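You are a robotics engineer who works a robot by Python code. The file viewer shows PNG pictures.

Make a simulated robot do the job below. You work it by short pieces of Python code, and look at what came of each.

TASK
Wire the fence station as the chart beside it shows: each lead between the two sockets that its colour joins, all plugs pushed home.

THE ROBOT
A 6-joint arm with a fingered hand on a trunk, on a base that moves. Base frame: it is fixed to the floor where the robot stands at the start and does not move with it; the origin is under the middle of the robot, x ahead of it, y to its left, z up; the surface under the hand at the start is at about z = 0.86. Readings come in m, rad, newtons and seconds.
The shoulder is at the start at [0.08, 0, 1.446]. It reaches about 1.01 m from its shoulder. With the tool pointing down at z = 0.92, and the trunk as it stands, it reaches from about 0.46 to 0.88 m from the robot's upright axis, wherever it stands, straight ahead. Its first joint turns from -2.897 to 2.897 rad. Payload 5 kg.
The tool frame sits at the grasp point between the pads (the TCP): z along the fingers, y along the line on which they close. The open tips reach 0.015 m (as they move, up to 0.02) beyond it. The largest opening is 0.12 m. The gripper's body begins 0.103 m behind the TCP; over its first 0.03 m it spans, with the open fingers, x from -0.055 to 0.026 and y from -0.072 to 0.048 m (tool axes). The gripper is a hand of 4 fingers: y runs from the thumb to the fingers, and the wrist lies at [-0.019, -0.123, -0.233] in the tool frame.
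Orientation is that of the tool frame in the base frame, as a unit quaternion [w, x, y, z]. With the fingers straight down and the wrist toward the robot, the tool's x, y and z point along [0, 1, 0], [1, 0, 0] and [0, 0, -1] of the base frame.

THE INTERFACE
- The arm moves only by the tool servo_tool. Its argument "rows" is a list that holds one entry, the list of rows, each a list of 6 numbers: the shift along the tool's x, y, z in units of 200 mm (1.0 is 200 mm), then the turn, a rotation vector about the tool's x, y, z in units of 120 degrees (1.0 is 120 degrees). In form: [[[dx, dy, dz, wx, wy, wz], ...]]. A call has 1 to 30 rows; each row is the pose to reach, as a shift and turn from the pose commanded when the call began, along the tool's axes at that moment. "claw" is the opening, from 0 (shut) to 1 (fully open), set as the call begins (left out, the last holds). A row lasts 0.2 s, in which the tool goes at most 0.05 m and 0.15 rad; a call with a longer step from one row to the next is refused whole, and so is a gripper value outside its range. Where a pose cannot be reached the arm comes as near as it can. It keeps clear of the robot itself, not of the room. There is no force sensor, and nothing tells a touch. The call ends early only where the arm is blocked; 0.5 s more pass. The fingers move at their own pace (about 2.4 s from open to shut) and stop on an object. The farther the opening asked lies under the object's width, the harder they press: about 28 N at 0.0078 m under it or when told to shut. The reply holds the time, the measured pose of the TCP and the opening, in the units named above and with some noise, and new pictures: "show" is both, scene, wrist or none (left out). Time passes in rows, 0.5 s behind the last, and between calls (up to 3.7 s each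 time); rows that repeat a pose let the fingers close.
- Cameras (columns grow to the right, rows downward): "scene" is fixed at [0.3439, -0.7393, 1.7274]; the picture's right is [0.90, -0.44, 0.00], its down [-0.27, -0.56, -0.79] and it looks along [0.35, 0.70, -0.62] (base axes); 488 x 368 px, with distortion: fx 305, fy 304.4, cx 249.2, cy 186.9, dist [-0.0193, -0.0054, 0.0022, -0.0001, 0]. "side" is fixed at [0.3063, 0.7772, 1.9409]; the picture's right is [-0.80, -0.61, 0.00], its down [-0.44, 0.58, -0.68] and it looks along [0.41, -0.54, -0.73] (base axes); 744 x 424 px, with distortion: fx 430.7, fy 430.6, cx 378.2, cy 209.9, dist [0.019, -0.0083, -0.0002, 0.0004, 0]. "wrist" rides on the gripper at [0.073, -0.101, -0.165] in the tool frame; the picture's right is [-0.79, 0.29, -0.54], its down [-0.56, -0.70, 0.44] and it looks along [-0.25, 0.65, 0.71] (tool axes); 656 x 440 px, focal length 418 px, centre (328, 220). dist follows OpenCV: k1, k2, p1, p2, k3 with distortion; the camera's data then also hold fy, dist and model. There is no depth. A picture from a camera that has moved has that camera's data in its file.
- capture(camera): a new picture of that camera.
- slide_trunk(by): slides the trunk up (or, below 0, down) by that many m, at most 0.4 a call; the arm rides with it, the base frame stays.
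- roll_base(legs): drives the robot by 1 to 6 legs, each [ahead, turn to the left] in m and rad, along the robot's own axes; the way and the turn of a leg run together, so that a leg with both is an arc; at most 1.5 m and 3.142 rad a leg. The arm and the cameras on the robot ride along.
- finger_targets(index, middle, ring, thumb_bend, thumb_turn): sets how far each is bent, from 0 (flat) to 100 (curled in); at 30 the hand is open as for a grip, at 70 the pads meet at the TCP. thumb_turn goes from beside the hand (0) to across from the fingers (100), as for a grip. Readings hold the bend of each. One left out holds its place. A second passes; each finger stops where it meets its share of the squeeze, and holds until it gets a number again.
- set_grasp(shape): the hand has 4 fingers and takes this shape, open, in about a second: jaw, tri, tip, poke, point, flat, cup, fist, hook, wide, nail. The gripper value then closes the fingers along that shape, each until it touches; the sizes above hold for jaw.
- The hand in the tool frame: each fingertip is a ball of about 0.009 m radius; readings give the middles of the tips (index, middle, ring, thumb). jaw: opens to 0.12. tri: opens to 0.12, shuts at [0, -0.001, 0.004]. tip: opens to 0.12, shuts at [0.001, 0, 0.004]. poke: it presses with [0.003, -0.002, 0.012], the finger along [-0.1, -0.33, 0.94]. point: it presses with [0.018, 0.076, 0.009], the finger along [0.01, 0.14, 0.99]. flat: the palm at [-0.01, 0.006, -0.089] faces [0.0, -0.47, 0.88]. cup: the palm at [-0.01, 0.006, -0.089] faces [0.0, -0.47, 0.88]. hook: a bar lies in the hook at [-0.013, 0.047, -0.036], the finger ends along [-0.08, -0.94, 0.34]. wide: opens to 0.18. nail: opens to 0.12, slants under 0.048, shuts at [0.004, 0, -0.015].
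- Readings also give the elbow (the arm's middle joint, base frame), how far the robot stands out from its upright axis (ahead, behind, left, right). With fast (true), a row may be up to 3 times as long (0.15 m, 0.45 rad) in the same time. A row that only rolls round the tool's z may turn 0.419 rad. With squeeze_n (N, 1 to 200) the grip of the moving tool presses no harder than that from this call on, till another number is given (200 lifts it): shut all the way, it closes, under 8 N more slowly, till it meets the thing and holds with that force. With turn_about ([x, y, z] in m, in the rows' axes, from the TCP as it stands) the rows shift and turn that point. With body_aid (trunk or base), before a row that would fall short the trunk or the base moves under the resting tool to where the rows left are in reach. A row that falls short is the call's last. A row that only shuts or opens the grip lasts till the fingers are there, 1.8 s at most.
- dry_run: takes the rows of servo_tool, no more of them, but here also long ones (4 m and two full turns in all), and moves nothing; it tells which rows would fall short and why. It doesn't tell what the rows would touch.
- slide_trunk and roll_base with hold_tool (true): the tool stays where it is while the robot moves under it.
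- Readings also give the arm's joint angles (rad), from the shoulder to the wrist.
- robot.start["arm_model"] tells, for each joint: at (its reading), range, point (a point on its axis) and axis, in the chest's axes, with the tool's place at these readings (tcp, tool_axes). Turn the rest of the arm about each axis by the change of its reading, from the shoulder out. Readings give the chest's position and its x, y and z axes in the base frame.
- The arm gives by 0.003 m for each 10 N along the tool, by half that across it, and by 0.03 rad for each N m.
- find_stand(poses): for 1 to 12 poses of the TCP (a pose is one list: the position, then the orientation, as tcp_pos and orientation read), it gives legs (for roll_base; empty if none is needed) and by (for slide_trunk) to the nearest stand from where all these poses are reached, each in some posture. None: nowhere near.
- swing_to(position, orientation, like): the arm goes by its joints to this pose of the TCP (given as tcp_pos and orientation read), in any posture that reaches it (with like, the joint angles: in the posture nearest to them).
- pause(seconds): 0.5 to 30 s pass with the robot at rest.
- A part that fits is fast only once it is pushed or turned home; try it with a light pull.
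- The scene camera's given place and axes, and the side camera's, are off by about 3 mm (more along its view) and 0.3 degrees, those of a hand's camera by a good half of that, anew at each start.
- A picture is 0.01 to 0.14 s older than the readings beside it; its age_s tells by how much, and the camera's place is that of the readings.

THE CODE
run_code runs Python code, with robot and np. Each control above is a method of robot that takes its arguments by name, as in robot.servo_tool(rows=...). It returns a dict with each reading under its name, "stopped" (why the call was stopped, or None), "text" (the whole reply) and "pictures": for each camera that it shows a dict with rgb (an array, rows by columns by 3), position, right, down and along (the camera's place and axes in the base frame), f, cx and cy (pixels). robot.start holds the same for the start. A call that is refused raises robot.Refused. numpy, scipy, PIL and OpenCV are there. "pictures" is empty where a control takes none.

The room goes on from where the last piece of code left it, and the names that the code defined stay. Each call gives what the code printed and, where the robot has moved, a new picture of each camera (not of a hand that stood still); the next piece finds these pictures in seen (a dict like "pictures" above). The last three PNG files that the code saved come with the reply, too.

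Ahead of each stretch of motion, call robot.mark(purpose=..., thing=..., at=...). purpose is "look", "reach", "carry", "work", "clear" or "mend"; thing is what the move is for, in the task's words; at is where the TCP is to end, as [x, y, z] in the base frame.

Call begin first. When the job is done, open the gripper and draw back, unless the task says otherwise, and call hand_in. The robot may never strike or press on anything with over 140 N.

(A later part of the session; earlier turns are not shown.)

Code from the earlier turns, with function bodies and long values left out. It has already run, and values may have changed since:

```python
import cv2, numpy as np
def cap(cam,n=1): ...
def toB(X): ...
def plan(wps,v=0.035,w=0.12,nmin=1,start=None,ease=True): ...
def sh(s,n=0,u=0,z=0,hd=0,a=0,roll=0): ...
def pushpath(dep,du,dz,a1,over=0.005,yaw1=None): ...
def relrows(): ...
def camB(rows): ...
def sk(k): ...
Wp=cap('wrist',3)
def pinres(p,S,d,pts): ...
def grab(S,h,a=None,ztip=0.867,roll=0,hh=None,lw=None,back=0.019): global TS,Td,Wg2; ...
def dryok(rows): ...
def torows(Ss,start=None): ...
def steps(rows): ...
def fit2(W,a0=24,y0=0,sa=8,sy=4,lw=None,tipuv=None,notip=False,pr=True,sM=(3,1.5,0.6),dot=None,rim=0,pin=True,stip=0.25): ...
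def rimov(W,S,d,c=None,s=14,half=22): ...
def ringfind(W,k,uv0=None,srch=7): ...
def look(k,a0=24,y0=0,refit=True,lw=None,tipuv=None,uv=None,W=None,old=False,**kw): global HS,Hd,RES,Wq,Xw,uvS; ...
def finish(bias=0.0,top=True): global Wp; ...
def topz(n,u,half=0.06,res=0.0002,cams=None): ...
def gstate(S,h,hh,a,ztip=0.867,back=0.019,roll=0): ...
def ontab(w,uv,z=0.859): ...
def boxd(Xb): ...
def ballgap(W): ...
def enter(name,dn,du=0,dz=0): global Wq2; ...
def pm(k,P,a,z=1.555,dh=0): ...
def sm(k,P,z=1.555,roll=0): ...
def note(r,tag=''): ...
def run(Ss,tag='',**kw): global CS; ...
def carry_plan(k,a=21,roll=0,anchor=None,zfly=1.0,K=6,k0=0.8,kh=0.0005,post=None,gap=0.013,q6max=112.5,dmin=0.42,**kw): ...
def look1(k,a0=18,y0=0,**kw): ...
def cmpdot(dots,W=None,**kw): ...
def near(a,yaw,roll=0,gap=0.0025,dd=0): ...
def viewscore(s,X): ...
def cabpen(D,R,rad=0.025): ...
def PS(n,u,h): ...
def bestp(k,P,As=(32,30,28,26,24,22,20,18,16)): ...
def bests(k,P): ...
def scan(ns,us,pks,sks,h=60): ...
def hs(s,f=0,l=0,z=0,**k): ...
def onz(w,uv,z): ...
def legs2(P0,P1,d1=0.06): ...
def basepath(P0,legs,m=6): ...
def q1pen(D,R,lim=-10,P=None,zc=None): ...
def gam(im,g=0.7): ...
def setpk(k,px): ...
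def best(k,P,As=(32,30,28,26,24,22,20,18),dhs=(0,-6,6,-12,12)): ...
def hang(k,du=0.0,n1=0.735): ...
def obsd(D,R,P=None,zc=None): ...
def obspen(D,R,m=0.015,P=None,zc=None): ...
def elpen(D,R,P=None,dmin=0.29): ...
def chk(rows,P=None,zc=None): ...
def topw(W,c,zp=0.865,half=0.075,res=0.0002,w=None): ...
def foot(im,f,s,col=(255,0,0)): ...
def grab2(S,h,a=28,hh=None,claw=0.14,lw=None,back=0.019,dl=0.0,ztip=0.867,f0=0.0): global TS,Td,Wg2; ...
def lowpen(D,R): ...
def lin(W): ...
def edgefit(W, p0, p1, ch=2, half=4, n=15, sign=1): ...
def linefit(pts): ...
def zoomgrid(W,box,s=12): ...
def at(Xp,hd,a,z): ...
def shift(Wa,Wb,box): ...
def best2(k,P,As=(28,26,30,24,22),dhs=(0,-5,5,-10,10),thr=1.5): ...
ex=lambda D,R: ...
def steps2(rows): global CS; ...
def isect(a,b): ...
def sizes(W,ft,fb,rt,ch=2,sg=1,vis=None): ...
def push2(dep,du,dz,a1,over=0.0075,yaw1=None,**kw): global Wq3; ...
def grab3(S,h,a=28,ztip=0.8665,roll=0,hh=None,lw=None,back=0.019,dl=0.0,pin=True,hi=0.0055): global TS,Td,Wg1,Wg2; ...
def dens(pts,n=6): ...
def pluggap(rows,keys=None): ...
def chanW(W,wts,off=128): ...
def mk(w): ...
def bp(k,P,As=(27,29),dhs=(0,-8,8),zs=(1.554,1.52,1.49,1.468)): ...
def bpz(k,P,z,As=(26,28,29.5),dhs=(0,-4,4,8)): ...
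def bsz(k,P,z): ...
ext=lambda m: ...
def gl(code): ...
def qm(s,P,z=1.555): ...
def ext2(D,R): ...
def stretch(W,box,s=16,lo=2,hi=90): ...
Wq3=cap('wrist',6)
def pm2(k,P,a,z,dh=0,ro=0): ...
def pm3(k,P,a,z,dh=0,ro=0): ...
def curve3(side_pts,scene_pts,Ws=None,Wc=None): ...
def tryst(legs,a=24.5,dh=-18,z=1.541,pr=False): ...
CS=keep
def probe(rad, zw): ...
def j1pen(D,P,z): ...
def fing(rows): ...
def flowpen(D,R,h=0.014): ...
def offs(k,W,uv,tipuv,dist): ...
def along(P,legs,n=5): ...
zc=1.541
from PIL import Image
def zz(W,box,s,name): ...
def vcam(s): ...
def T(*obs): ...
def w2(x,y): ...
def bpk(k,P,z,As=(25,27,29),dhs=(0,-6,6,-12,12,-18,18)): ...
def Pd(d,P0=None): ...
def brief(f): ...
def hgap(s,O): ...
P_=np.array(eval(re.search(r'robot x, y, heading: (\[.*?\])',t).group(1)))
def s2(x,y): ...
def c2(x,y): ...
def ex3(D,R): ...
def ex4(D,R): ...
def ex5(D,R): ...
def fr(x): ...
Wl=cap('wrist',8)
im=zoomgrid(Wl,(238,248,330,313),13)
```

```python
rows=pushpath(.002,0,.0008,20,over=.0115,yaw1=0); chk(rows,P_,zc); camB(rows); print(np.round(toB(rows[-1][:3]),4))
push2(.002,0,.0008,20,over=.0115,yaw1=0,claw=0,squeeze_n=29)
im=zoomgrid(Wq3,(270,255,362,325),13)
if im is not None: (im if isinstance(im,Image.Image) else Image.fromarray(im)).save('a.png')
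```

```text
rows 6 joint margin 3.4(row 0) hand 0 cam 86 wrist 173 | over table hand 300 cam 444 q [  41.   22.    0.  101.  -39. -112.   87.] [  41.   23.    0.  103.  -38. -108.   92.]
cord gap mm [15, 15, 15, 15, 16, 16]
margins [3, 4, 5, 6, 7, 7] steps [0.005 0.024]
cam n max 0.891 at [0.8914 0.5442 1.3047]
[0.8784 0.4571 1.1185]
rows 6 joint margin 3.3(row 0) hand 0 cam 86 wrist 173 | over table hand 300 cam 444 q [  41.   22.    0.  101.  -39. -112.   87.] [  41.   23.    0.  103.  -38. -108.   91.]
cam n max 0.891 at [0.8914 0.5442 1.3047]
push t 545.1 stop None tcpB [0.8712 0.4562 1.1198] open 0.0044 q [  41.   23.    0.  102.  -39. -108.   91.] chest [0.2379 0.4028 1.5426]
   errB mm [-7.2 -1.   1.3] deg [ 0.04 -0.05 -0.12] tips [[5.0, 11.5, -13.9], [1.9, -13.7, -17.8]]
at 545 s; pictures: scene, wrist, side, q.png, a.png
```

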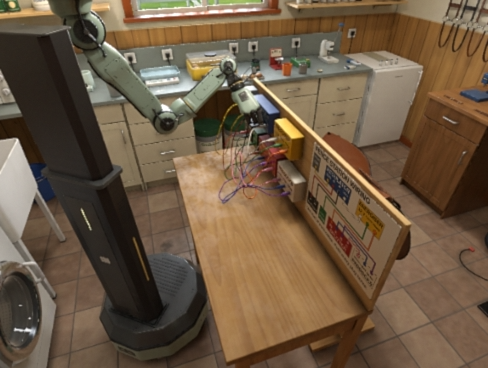

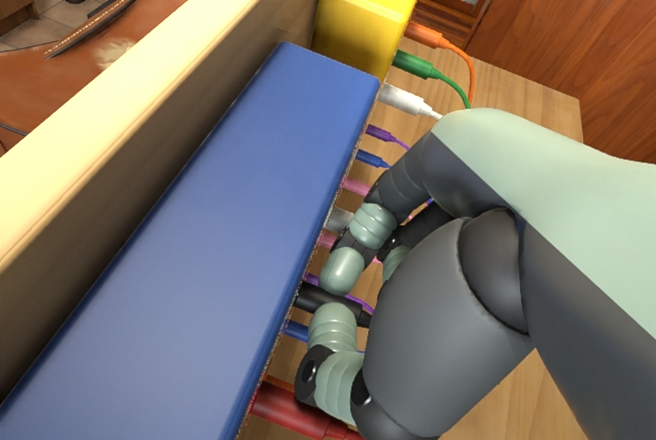

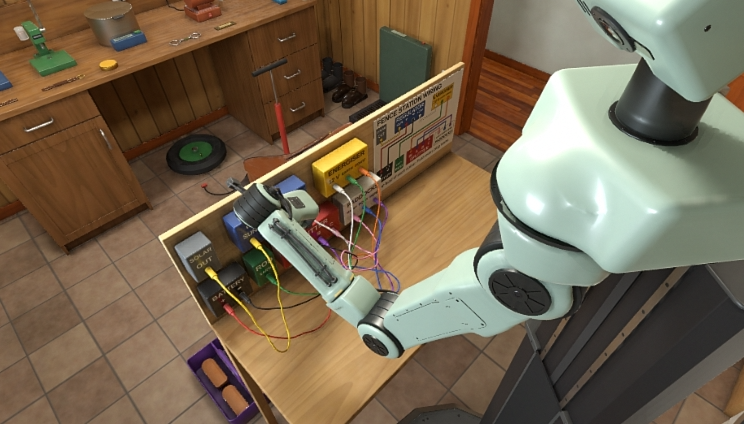

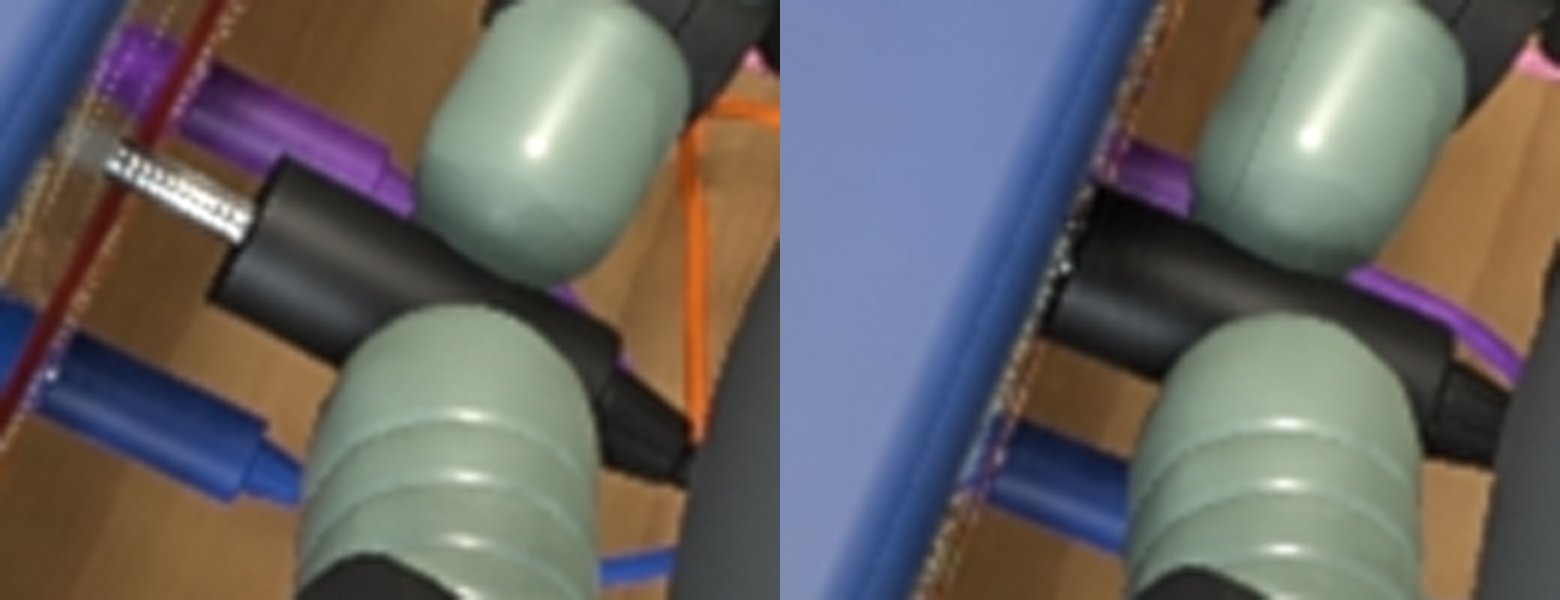

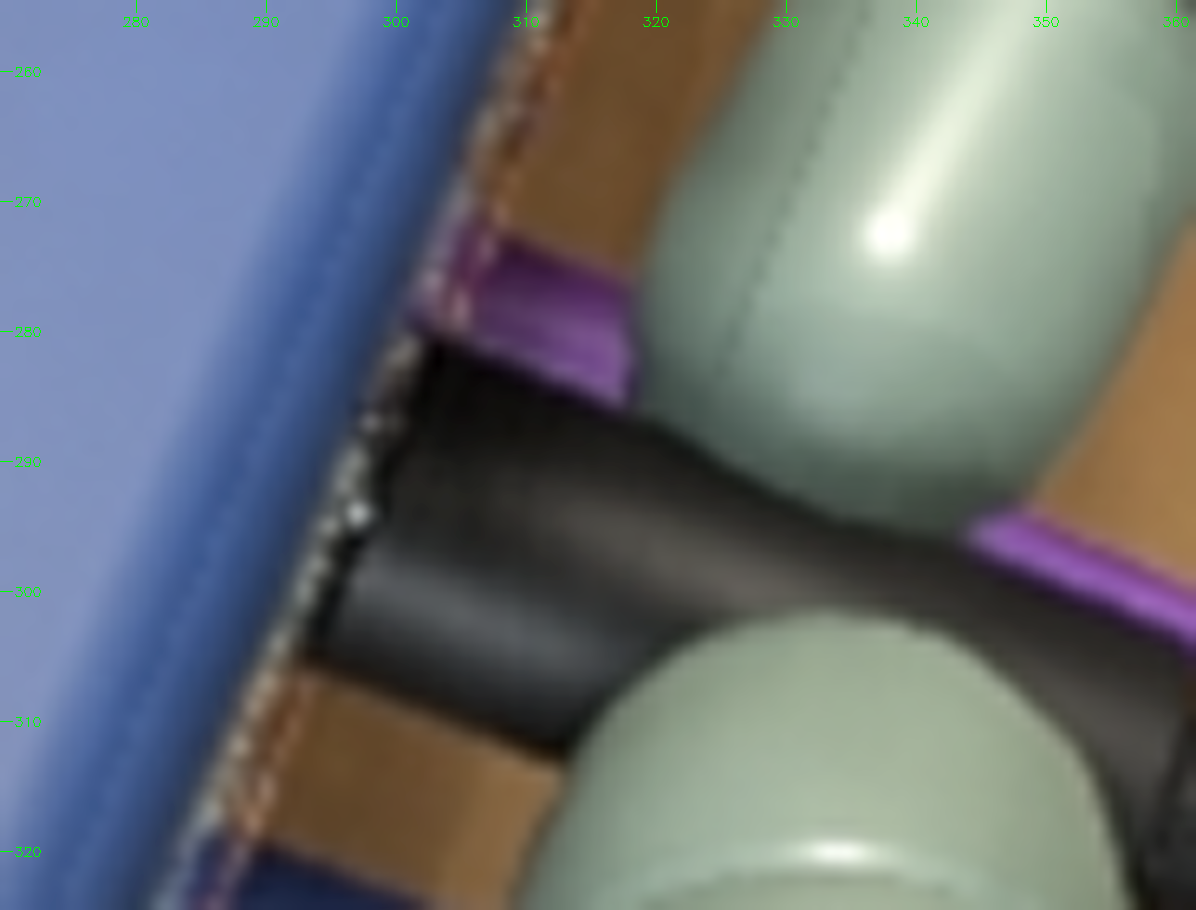

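```python
finish(.0002,top=False)
im=zoomgrid(Wp,(265,255,357,325),13)
if im is not None: (im if isinstance(im,Image.Image) else Image.fromarray(im)).save('a.png')
```

```text
pull t 546.4 stop None tcpB [0.8666 0.455  1.1207] open 0.0056 q [  41.   22.    0.  103.  -39. -109.   91.] chest [0.2414 0.403  1.5413]
   errB mm [ 0.1 -2.2  2.2] deg [-0.08 -0.19 -0.04] tips [[5.0, 10.6, -14.5], [3.0, -15.6, -16.4]]
at 546 s; pictures: scene, wrist, side, q.png, a.png
```

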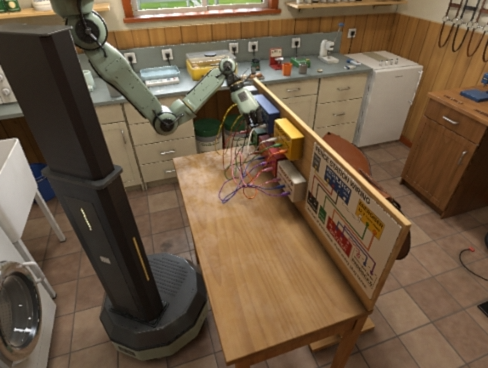

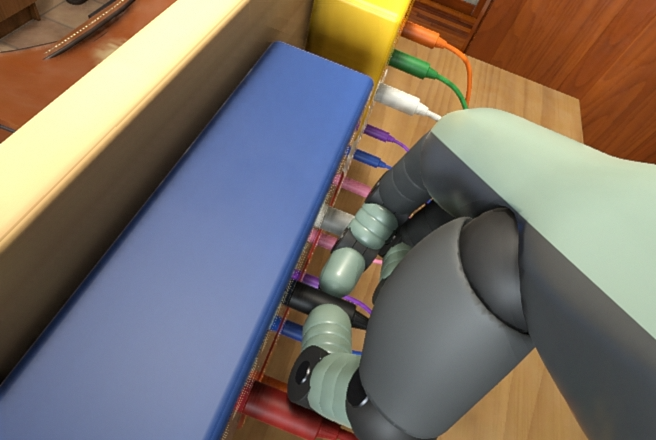

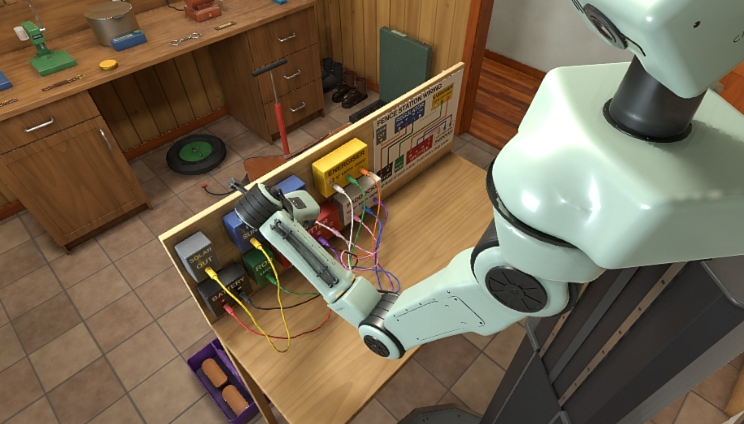

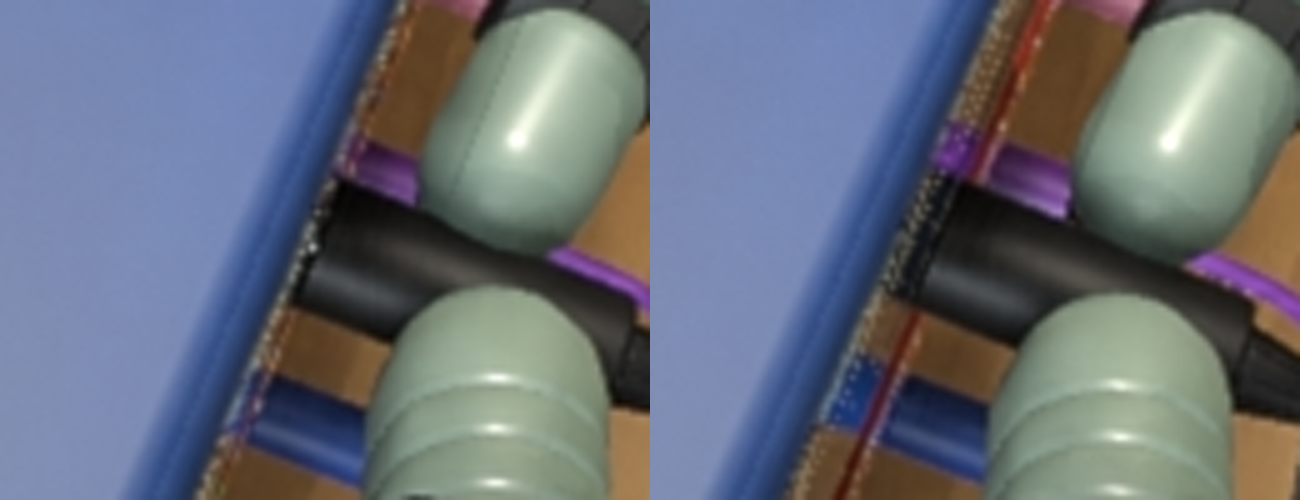

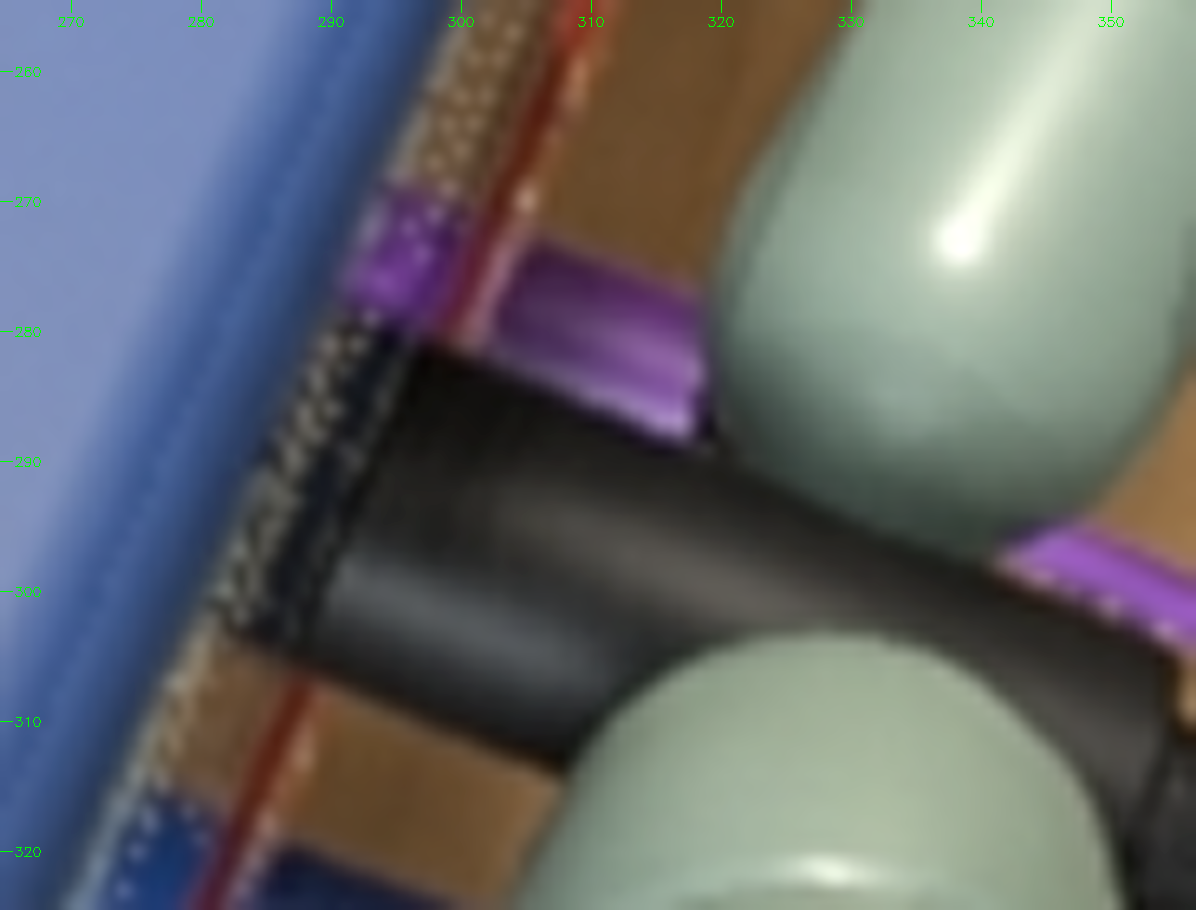

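```python
W=cap('wrist',12)
zz(W,(345,10,465,130),9,'a.png'); zz(W,(300,115,400,265),8,'b.png'); zz(W,(230,260,340,440),6,'c.png')
```

```text
at 546 s; pictures: a.png, b.png, c.png
```

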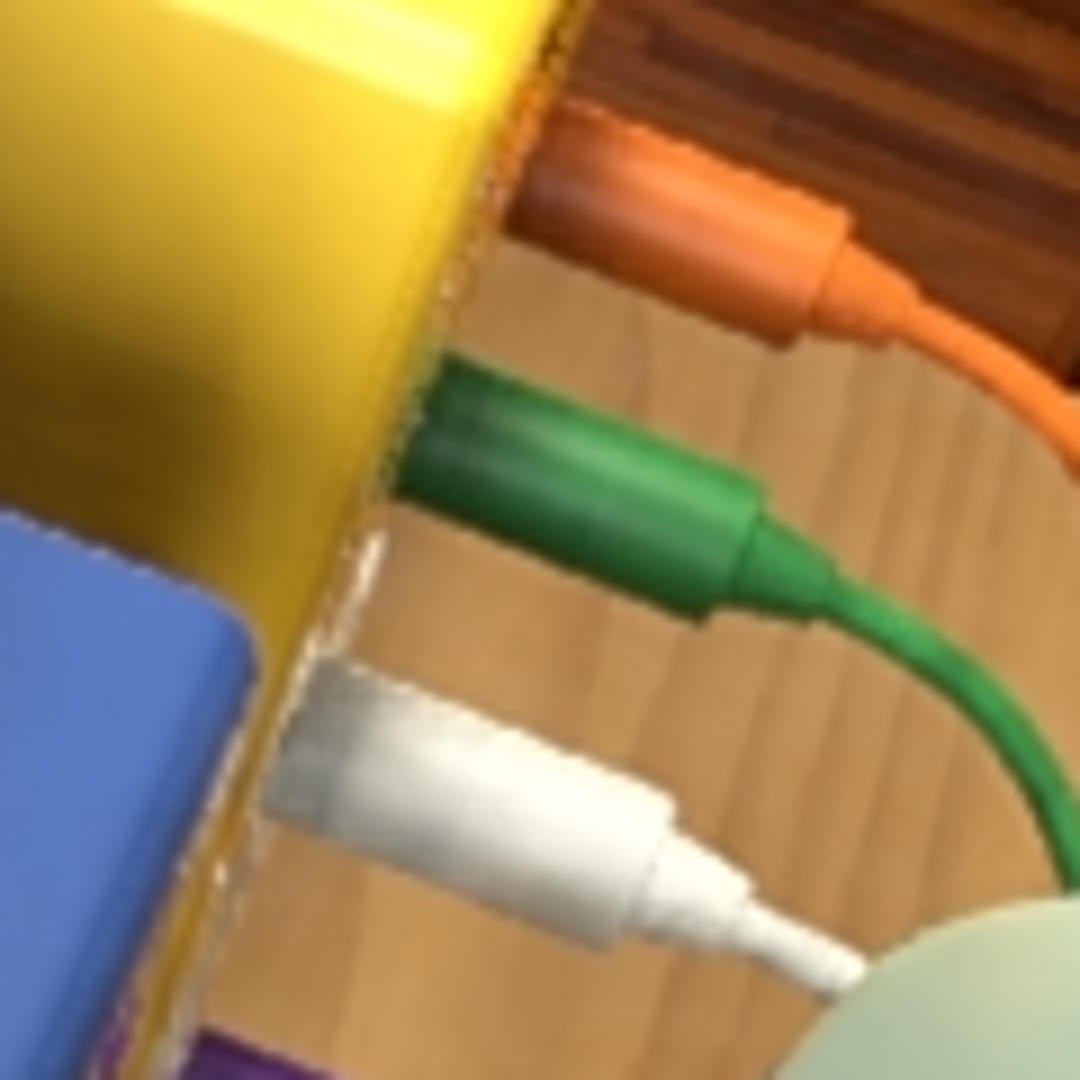

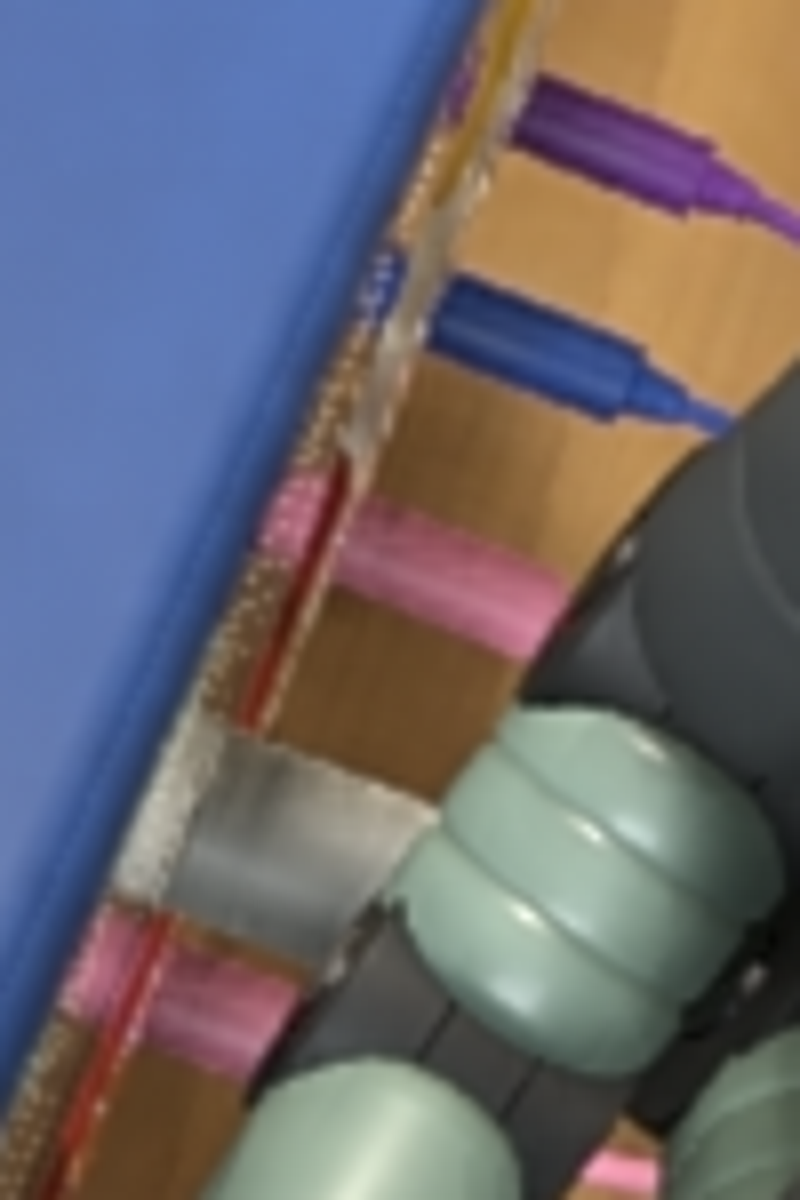

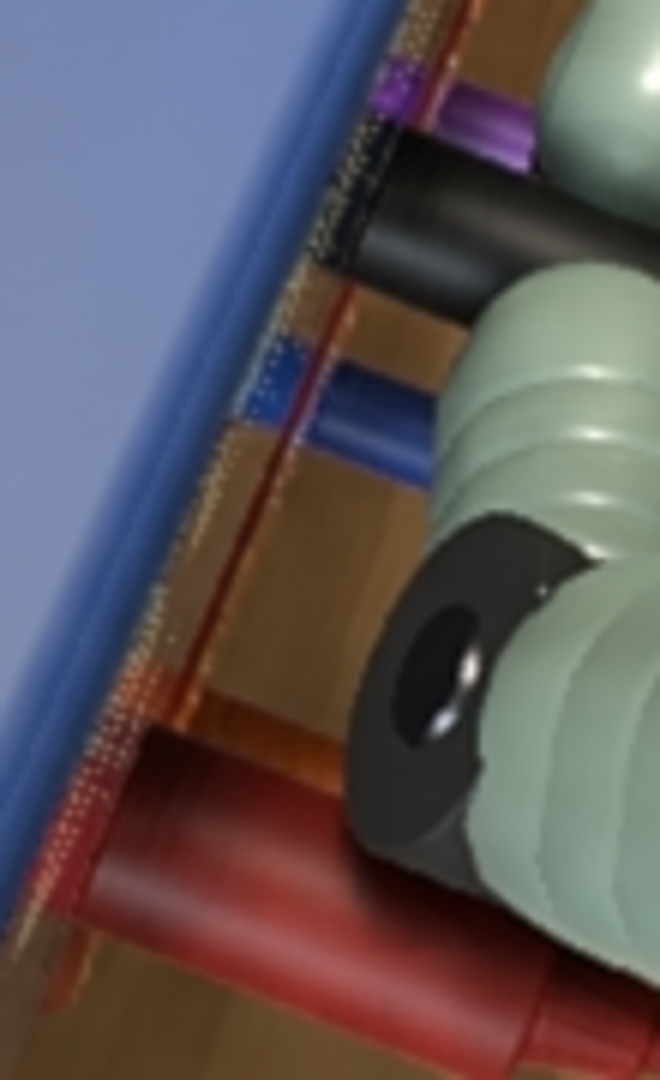

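```python
s0=np.array(CS)
rel=relrows()
w=[sh(s0,n=-.05,z=.028,a=5,hd=1),sh(s0,n=-.11,u=.01,z=.05,a=12,hd=3,roll=-6),sh(s0,n=-.175,u=.03,z=.07,a=17,hd=6,roll=-16)]
rowsR=rel+list(plan(w,v=.034,w=.12,start=rel[-1]))
print(len(rowsR),steps2(rowsR)); chk(rowsR,P_,zc); ok=dryok(rowsR); print(np.round(toB(rowsR[-1][:3]),3))
if ok:
    robot.mark(purpose='clear',thing='black lead, second plug',at=[float(x) for x in rowsR[-1][:3]])
    r=run(rowsR[:5],'release',claw=.15,squeeze_n=200)
    W=cap('wrist',4); zz(W,(120,120,460,440),3,'a.png')
```

```text
10 [0.0305 0.0849]
rows 10 joint margin 3.8(row 3) hand 12 cam 93 wrist 182 | over table hand 300 cam 446 q [  17.   -5.    0.  103.  -65. -111.   89.] [  40.   22.    0.  137.  -39. -107.   93.]
cord gap mm [15, 15, 15, 22, 44, 62, 85, 110, 131, 140]
margins [6, 5, 4, 4, 4, 5, 7, 8, 8, 8] steps [0.03  0.085]
[0.692 0.488 1.188]
release t 548.4 stop None tcpB [0.8047 0.4578 1.1498] open 0.0187 q [  37.   13.    0.  120.  -42. -111.   89.] chest [0.2421 0.4042 1.5423]
   errB mm [-1.9 -1.7  0.5] deg [ 0.22 -0.13  0.4 ] tips [[3.7, 18.5, -13.6], [3.3, -18.7, -17.4]]
at 548 s; pictures: scene, wrist, side, a.png
```

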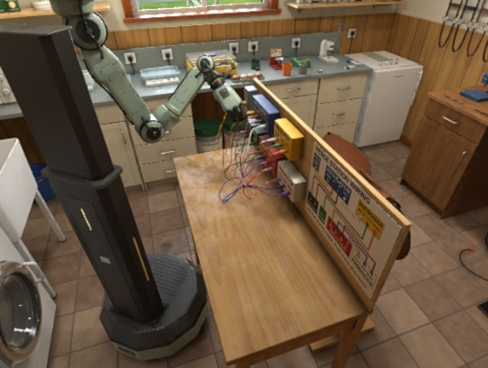

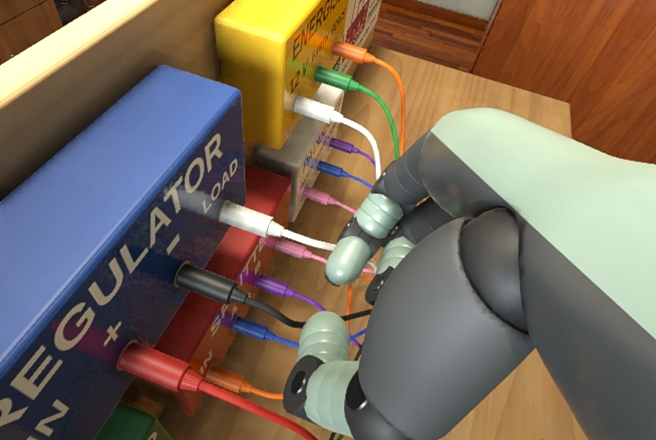

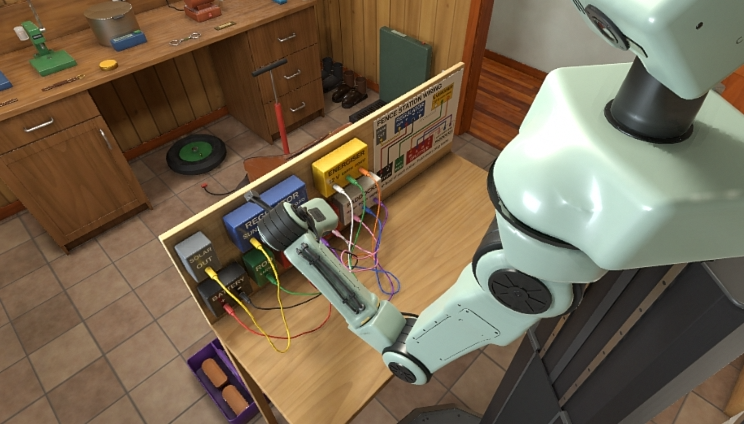

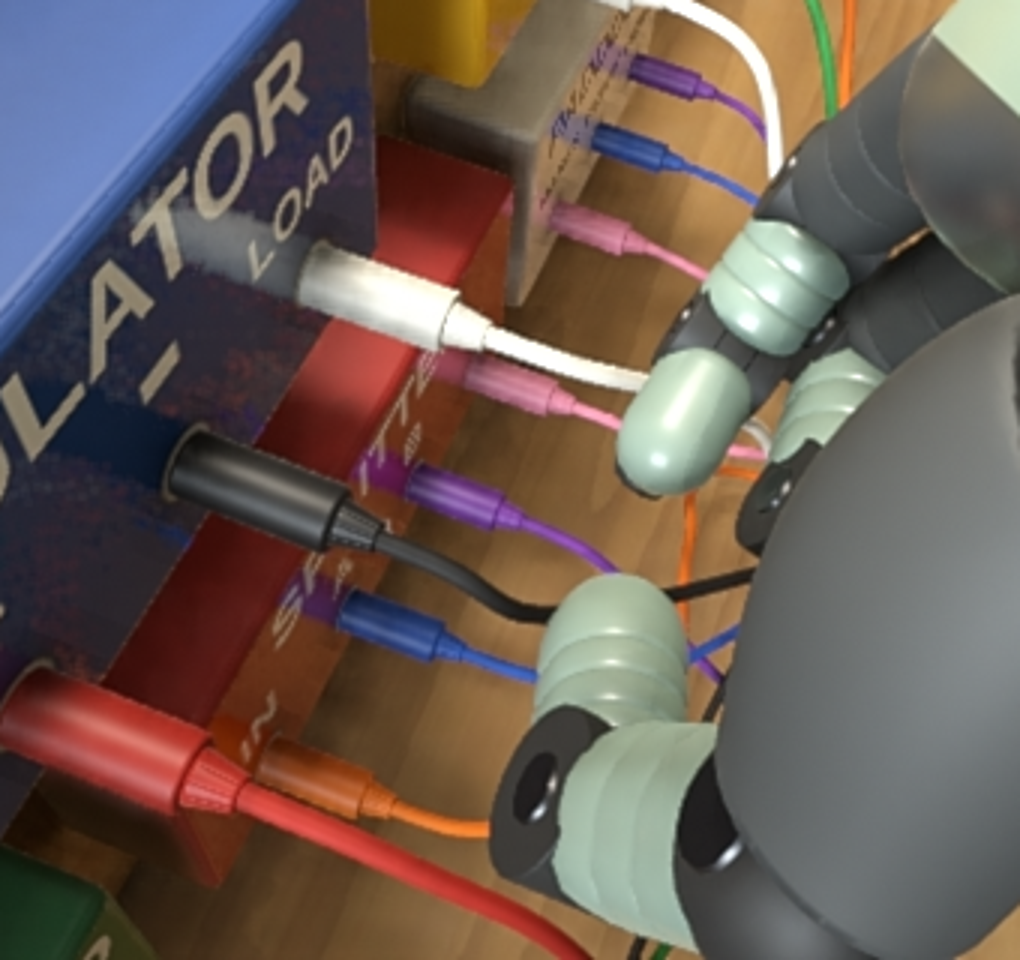

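```python
r=run(list(rowsR[5:]),'back',claw=1.0)
Ws=cap('side',8);Wc=cap('scene',8);W=cap('wrist',6)
zz(Ws,(170,130,480,370),4,'a.png'); zz(Wc,(200,85,320,215),8,'b.png')
Image.fromarray(W['rgb'].astype(np.uint8)).resize((1312,880),Image.LANCZOS).save('c.png')
```

```text
back t 549.9 stop None tcpB [0.6915 0.4859 1.1889] open 0.0992 q [  17.   -5.    0.  138.  -64. -107.   93.] chest [0.2422 0.4032 1.5411]
   errB mm [-0.1 -1.9  0.4] deg [0.07 0.18 0.21] tips [[-0.5, 59.2, 4.9], [3.1, -59.2, 3.4]]
at 550 s; pictures: scene, wrist, side, a.png, b.png, c.png
```

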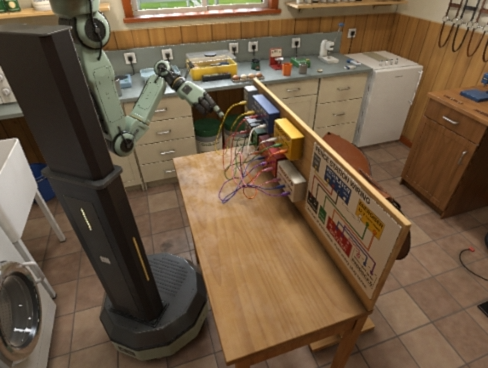

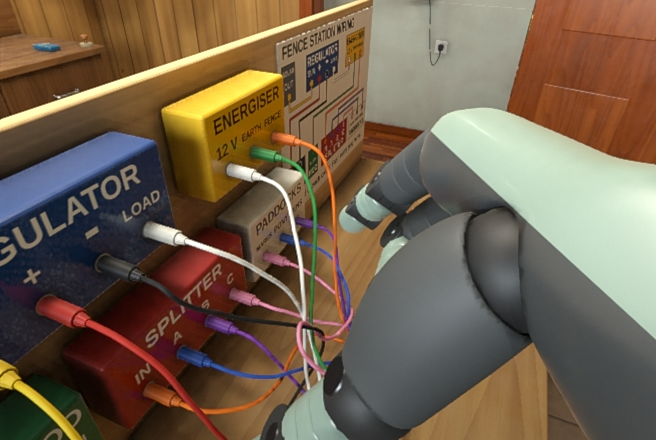

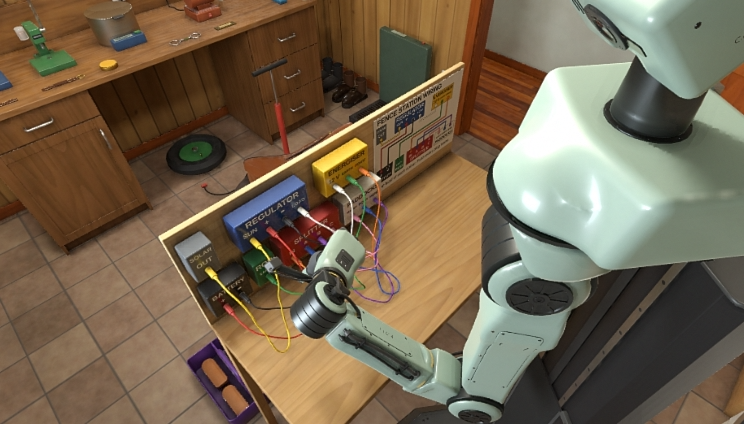

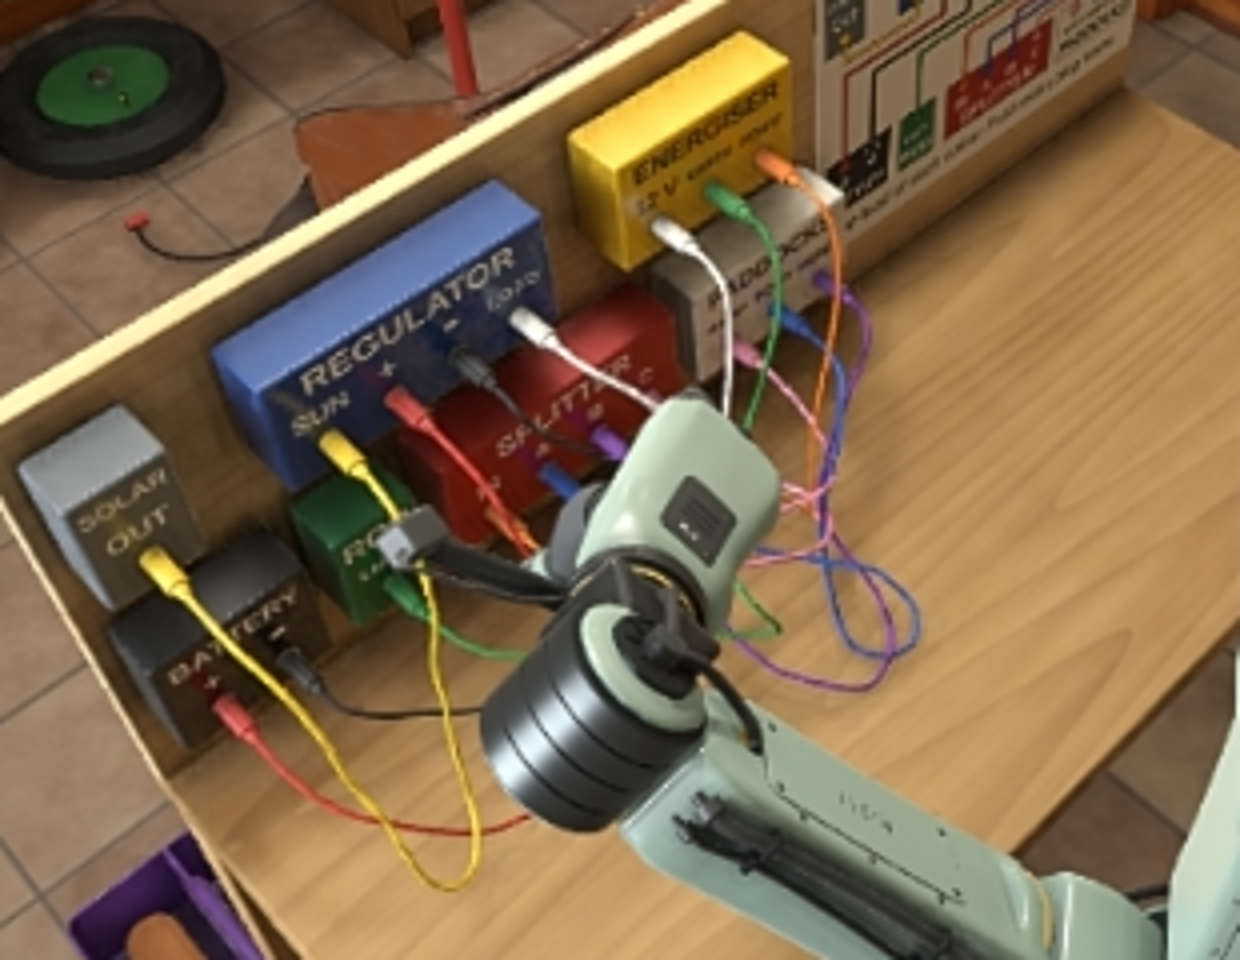

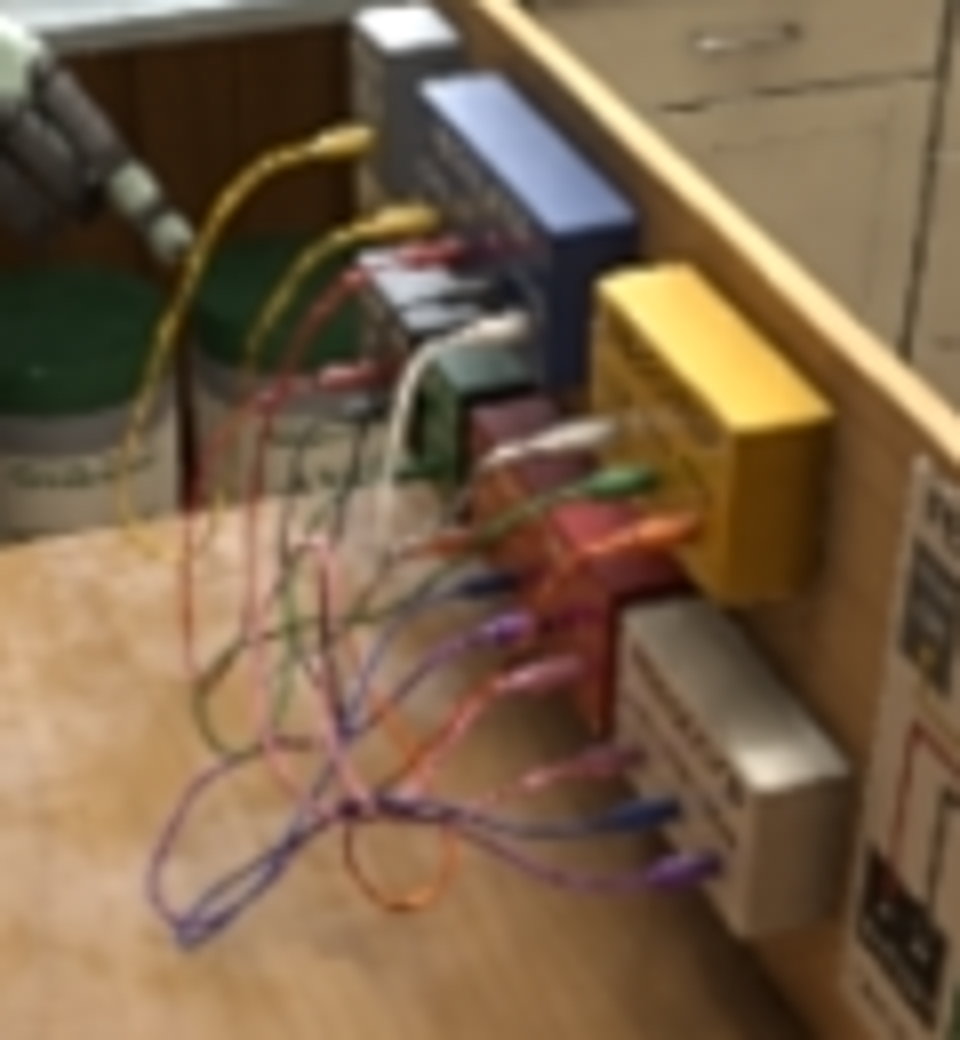

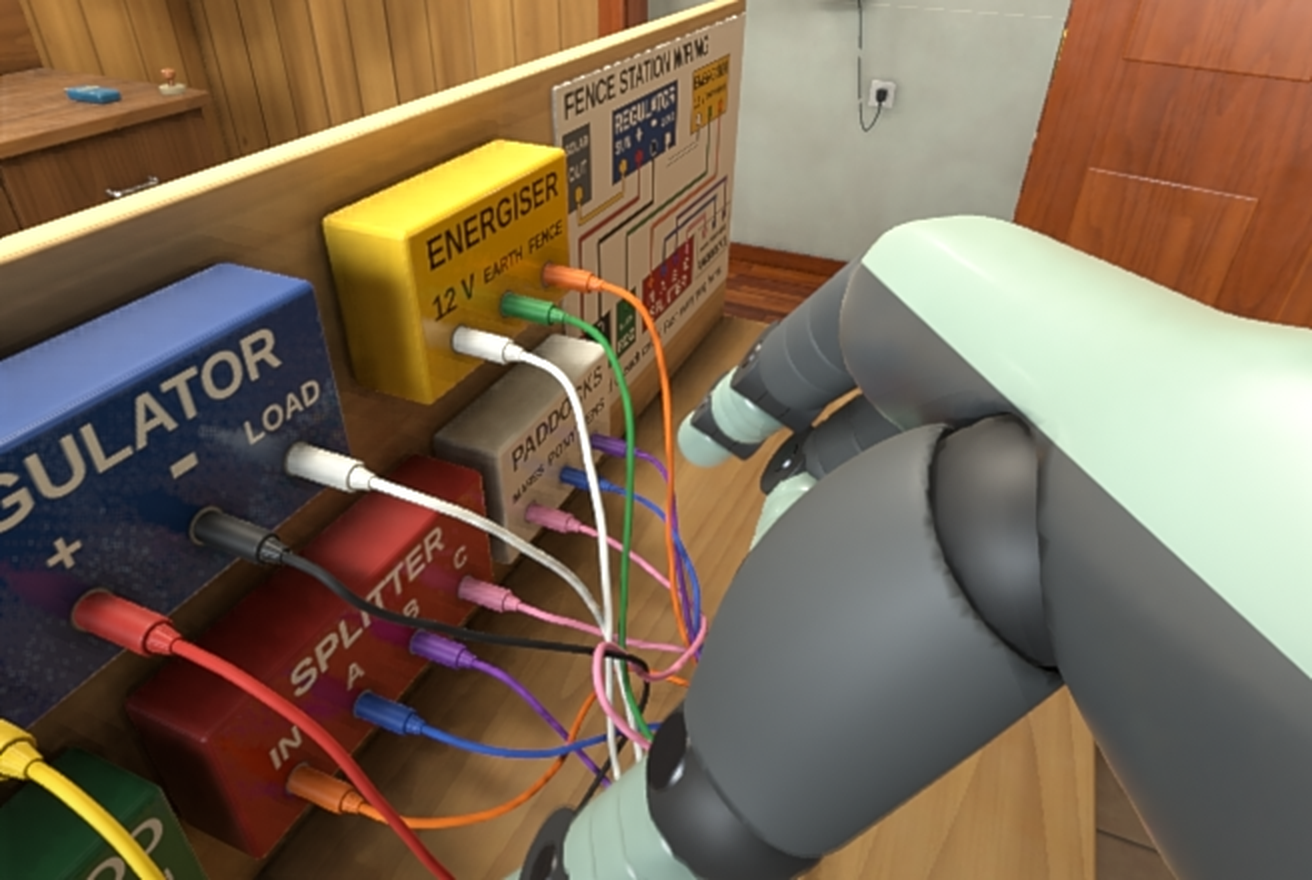

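Request:
hand_in()

```text
Handed in.
```

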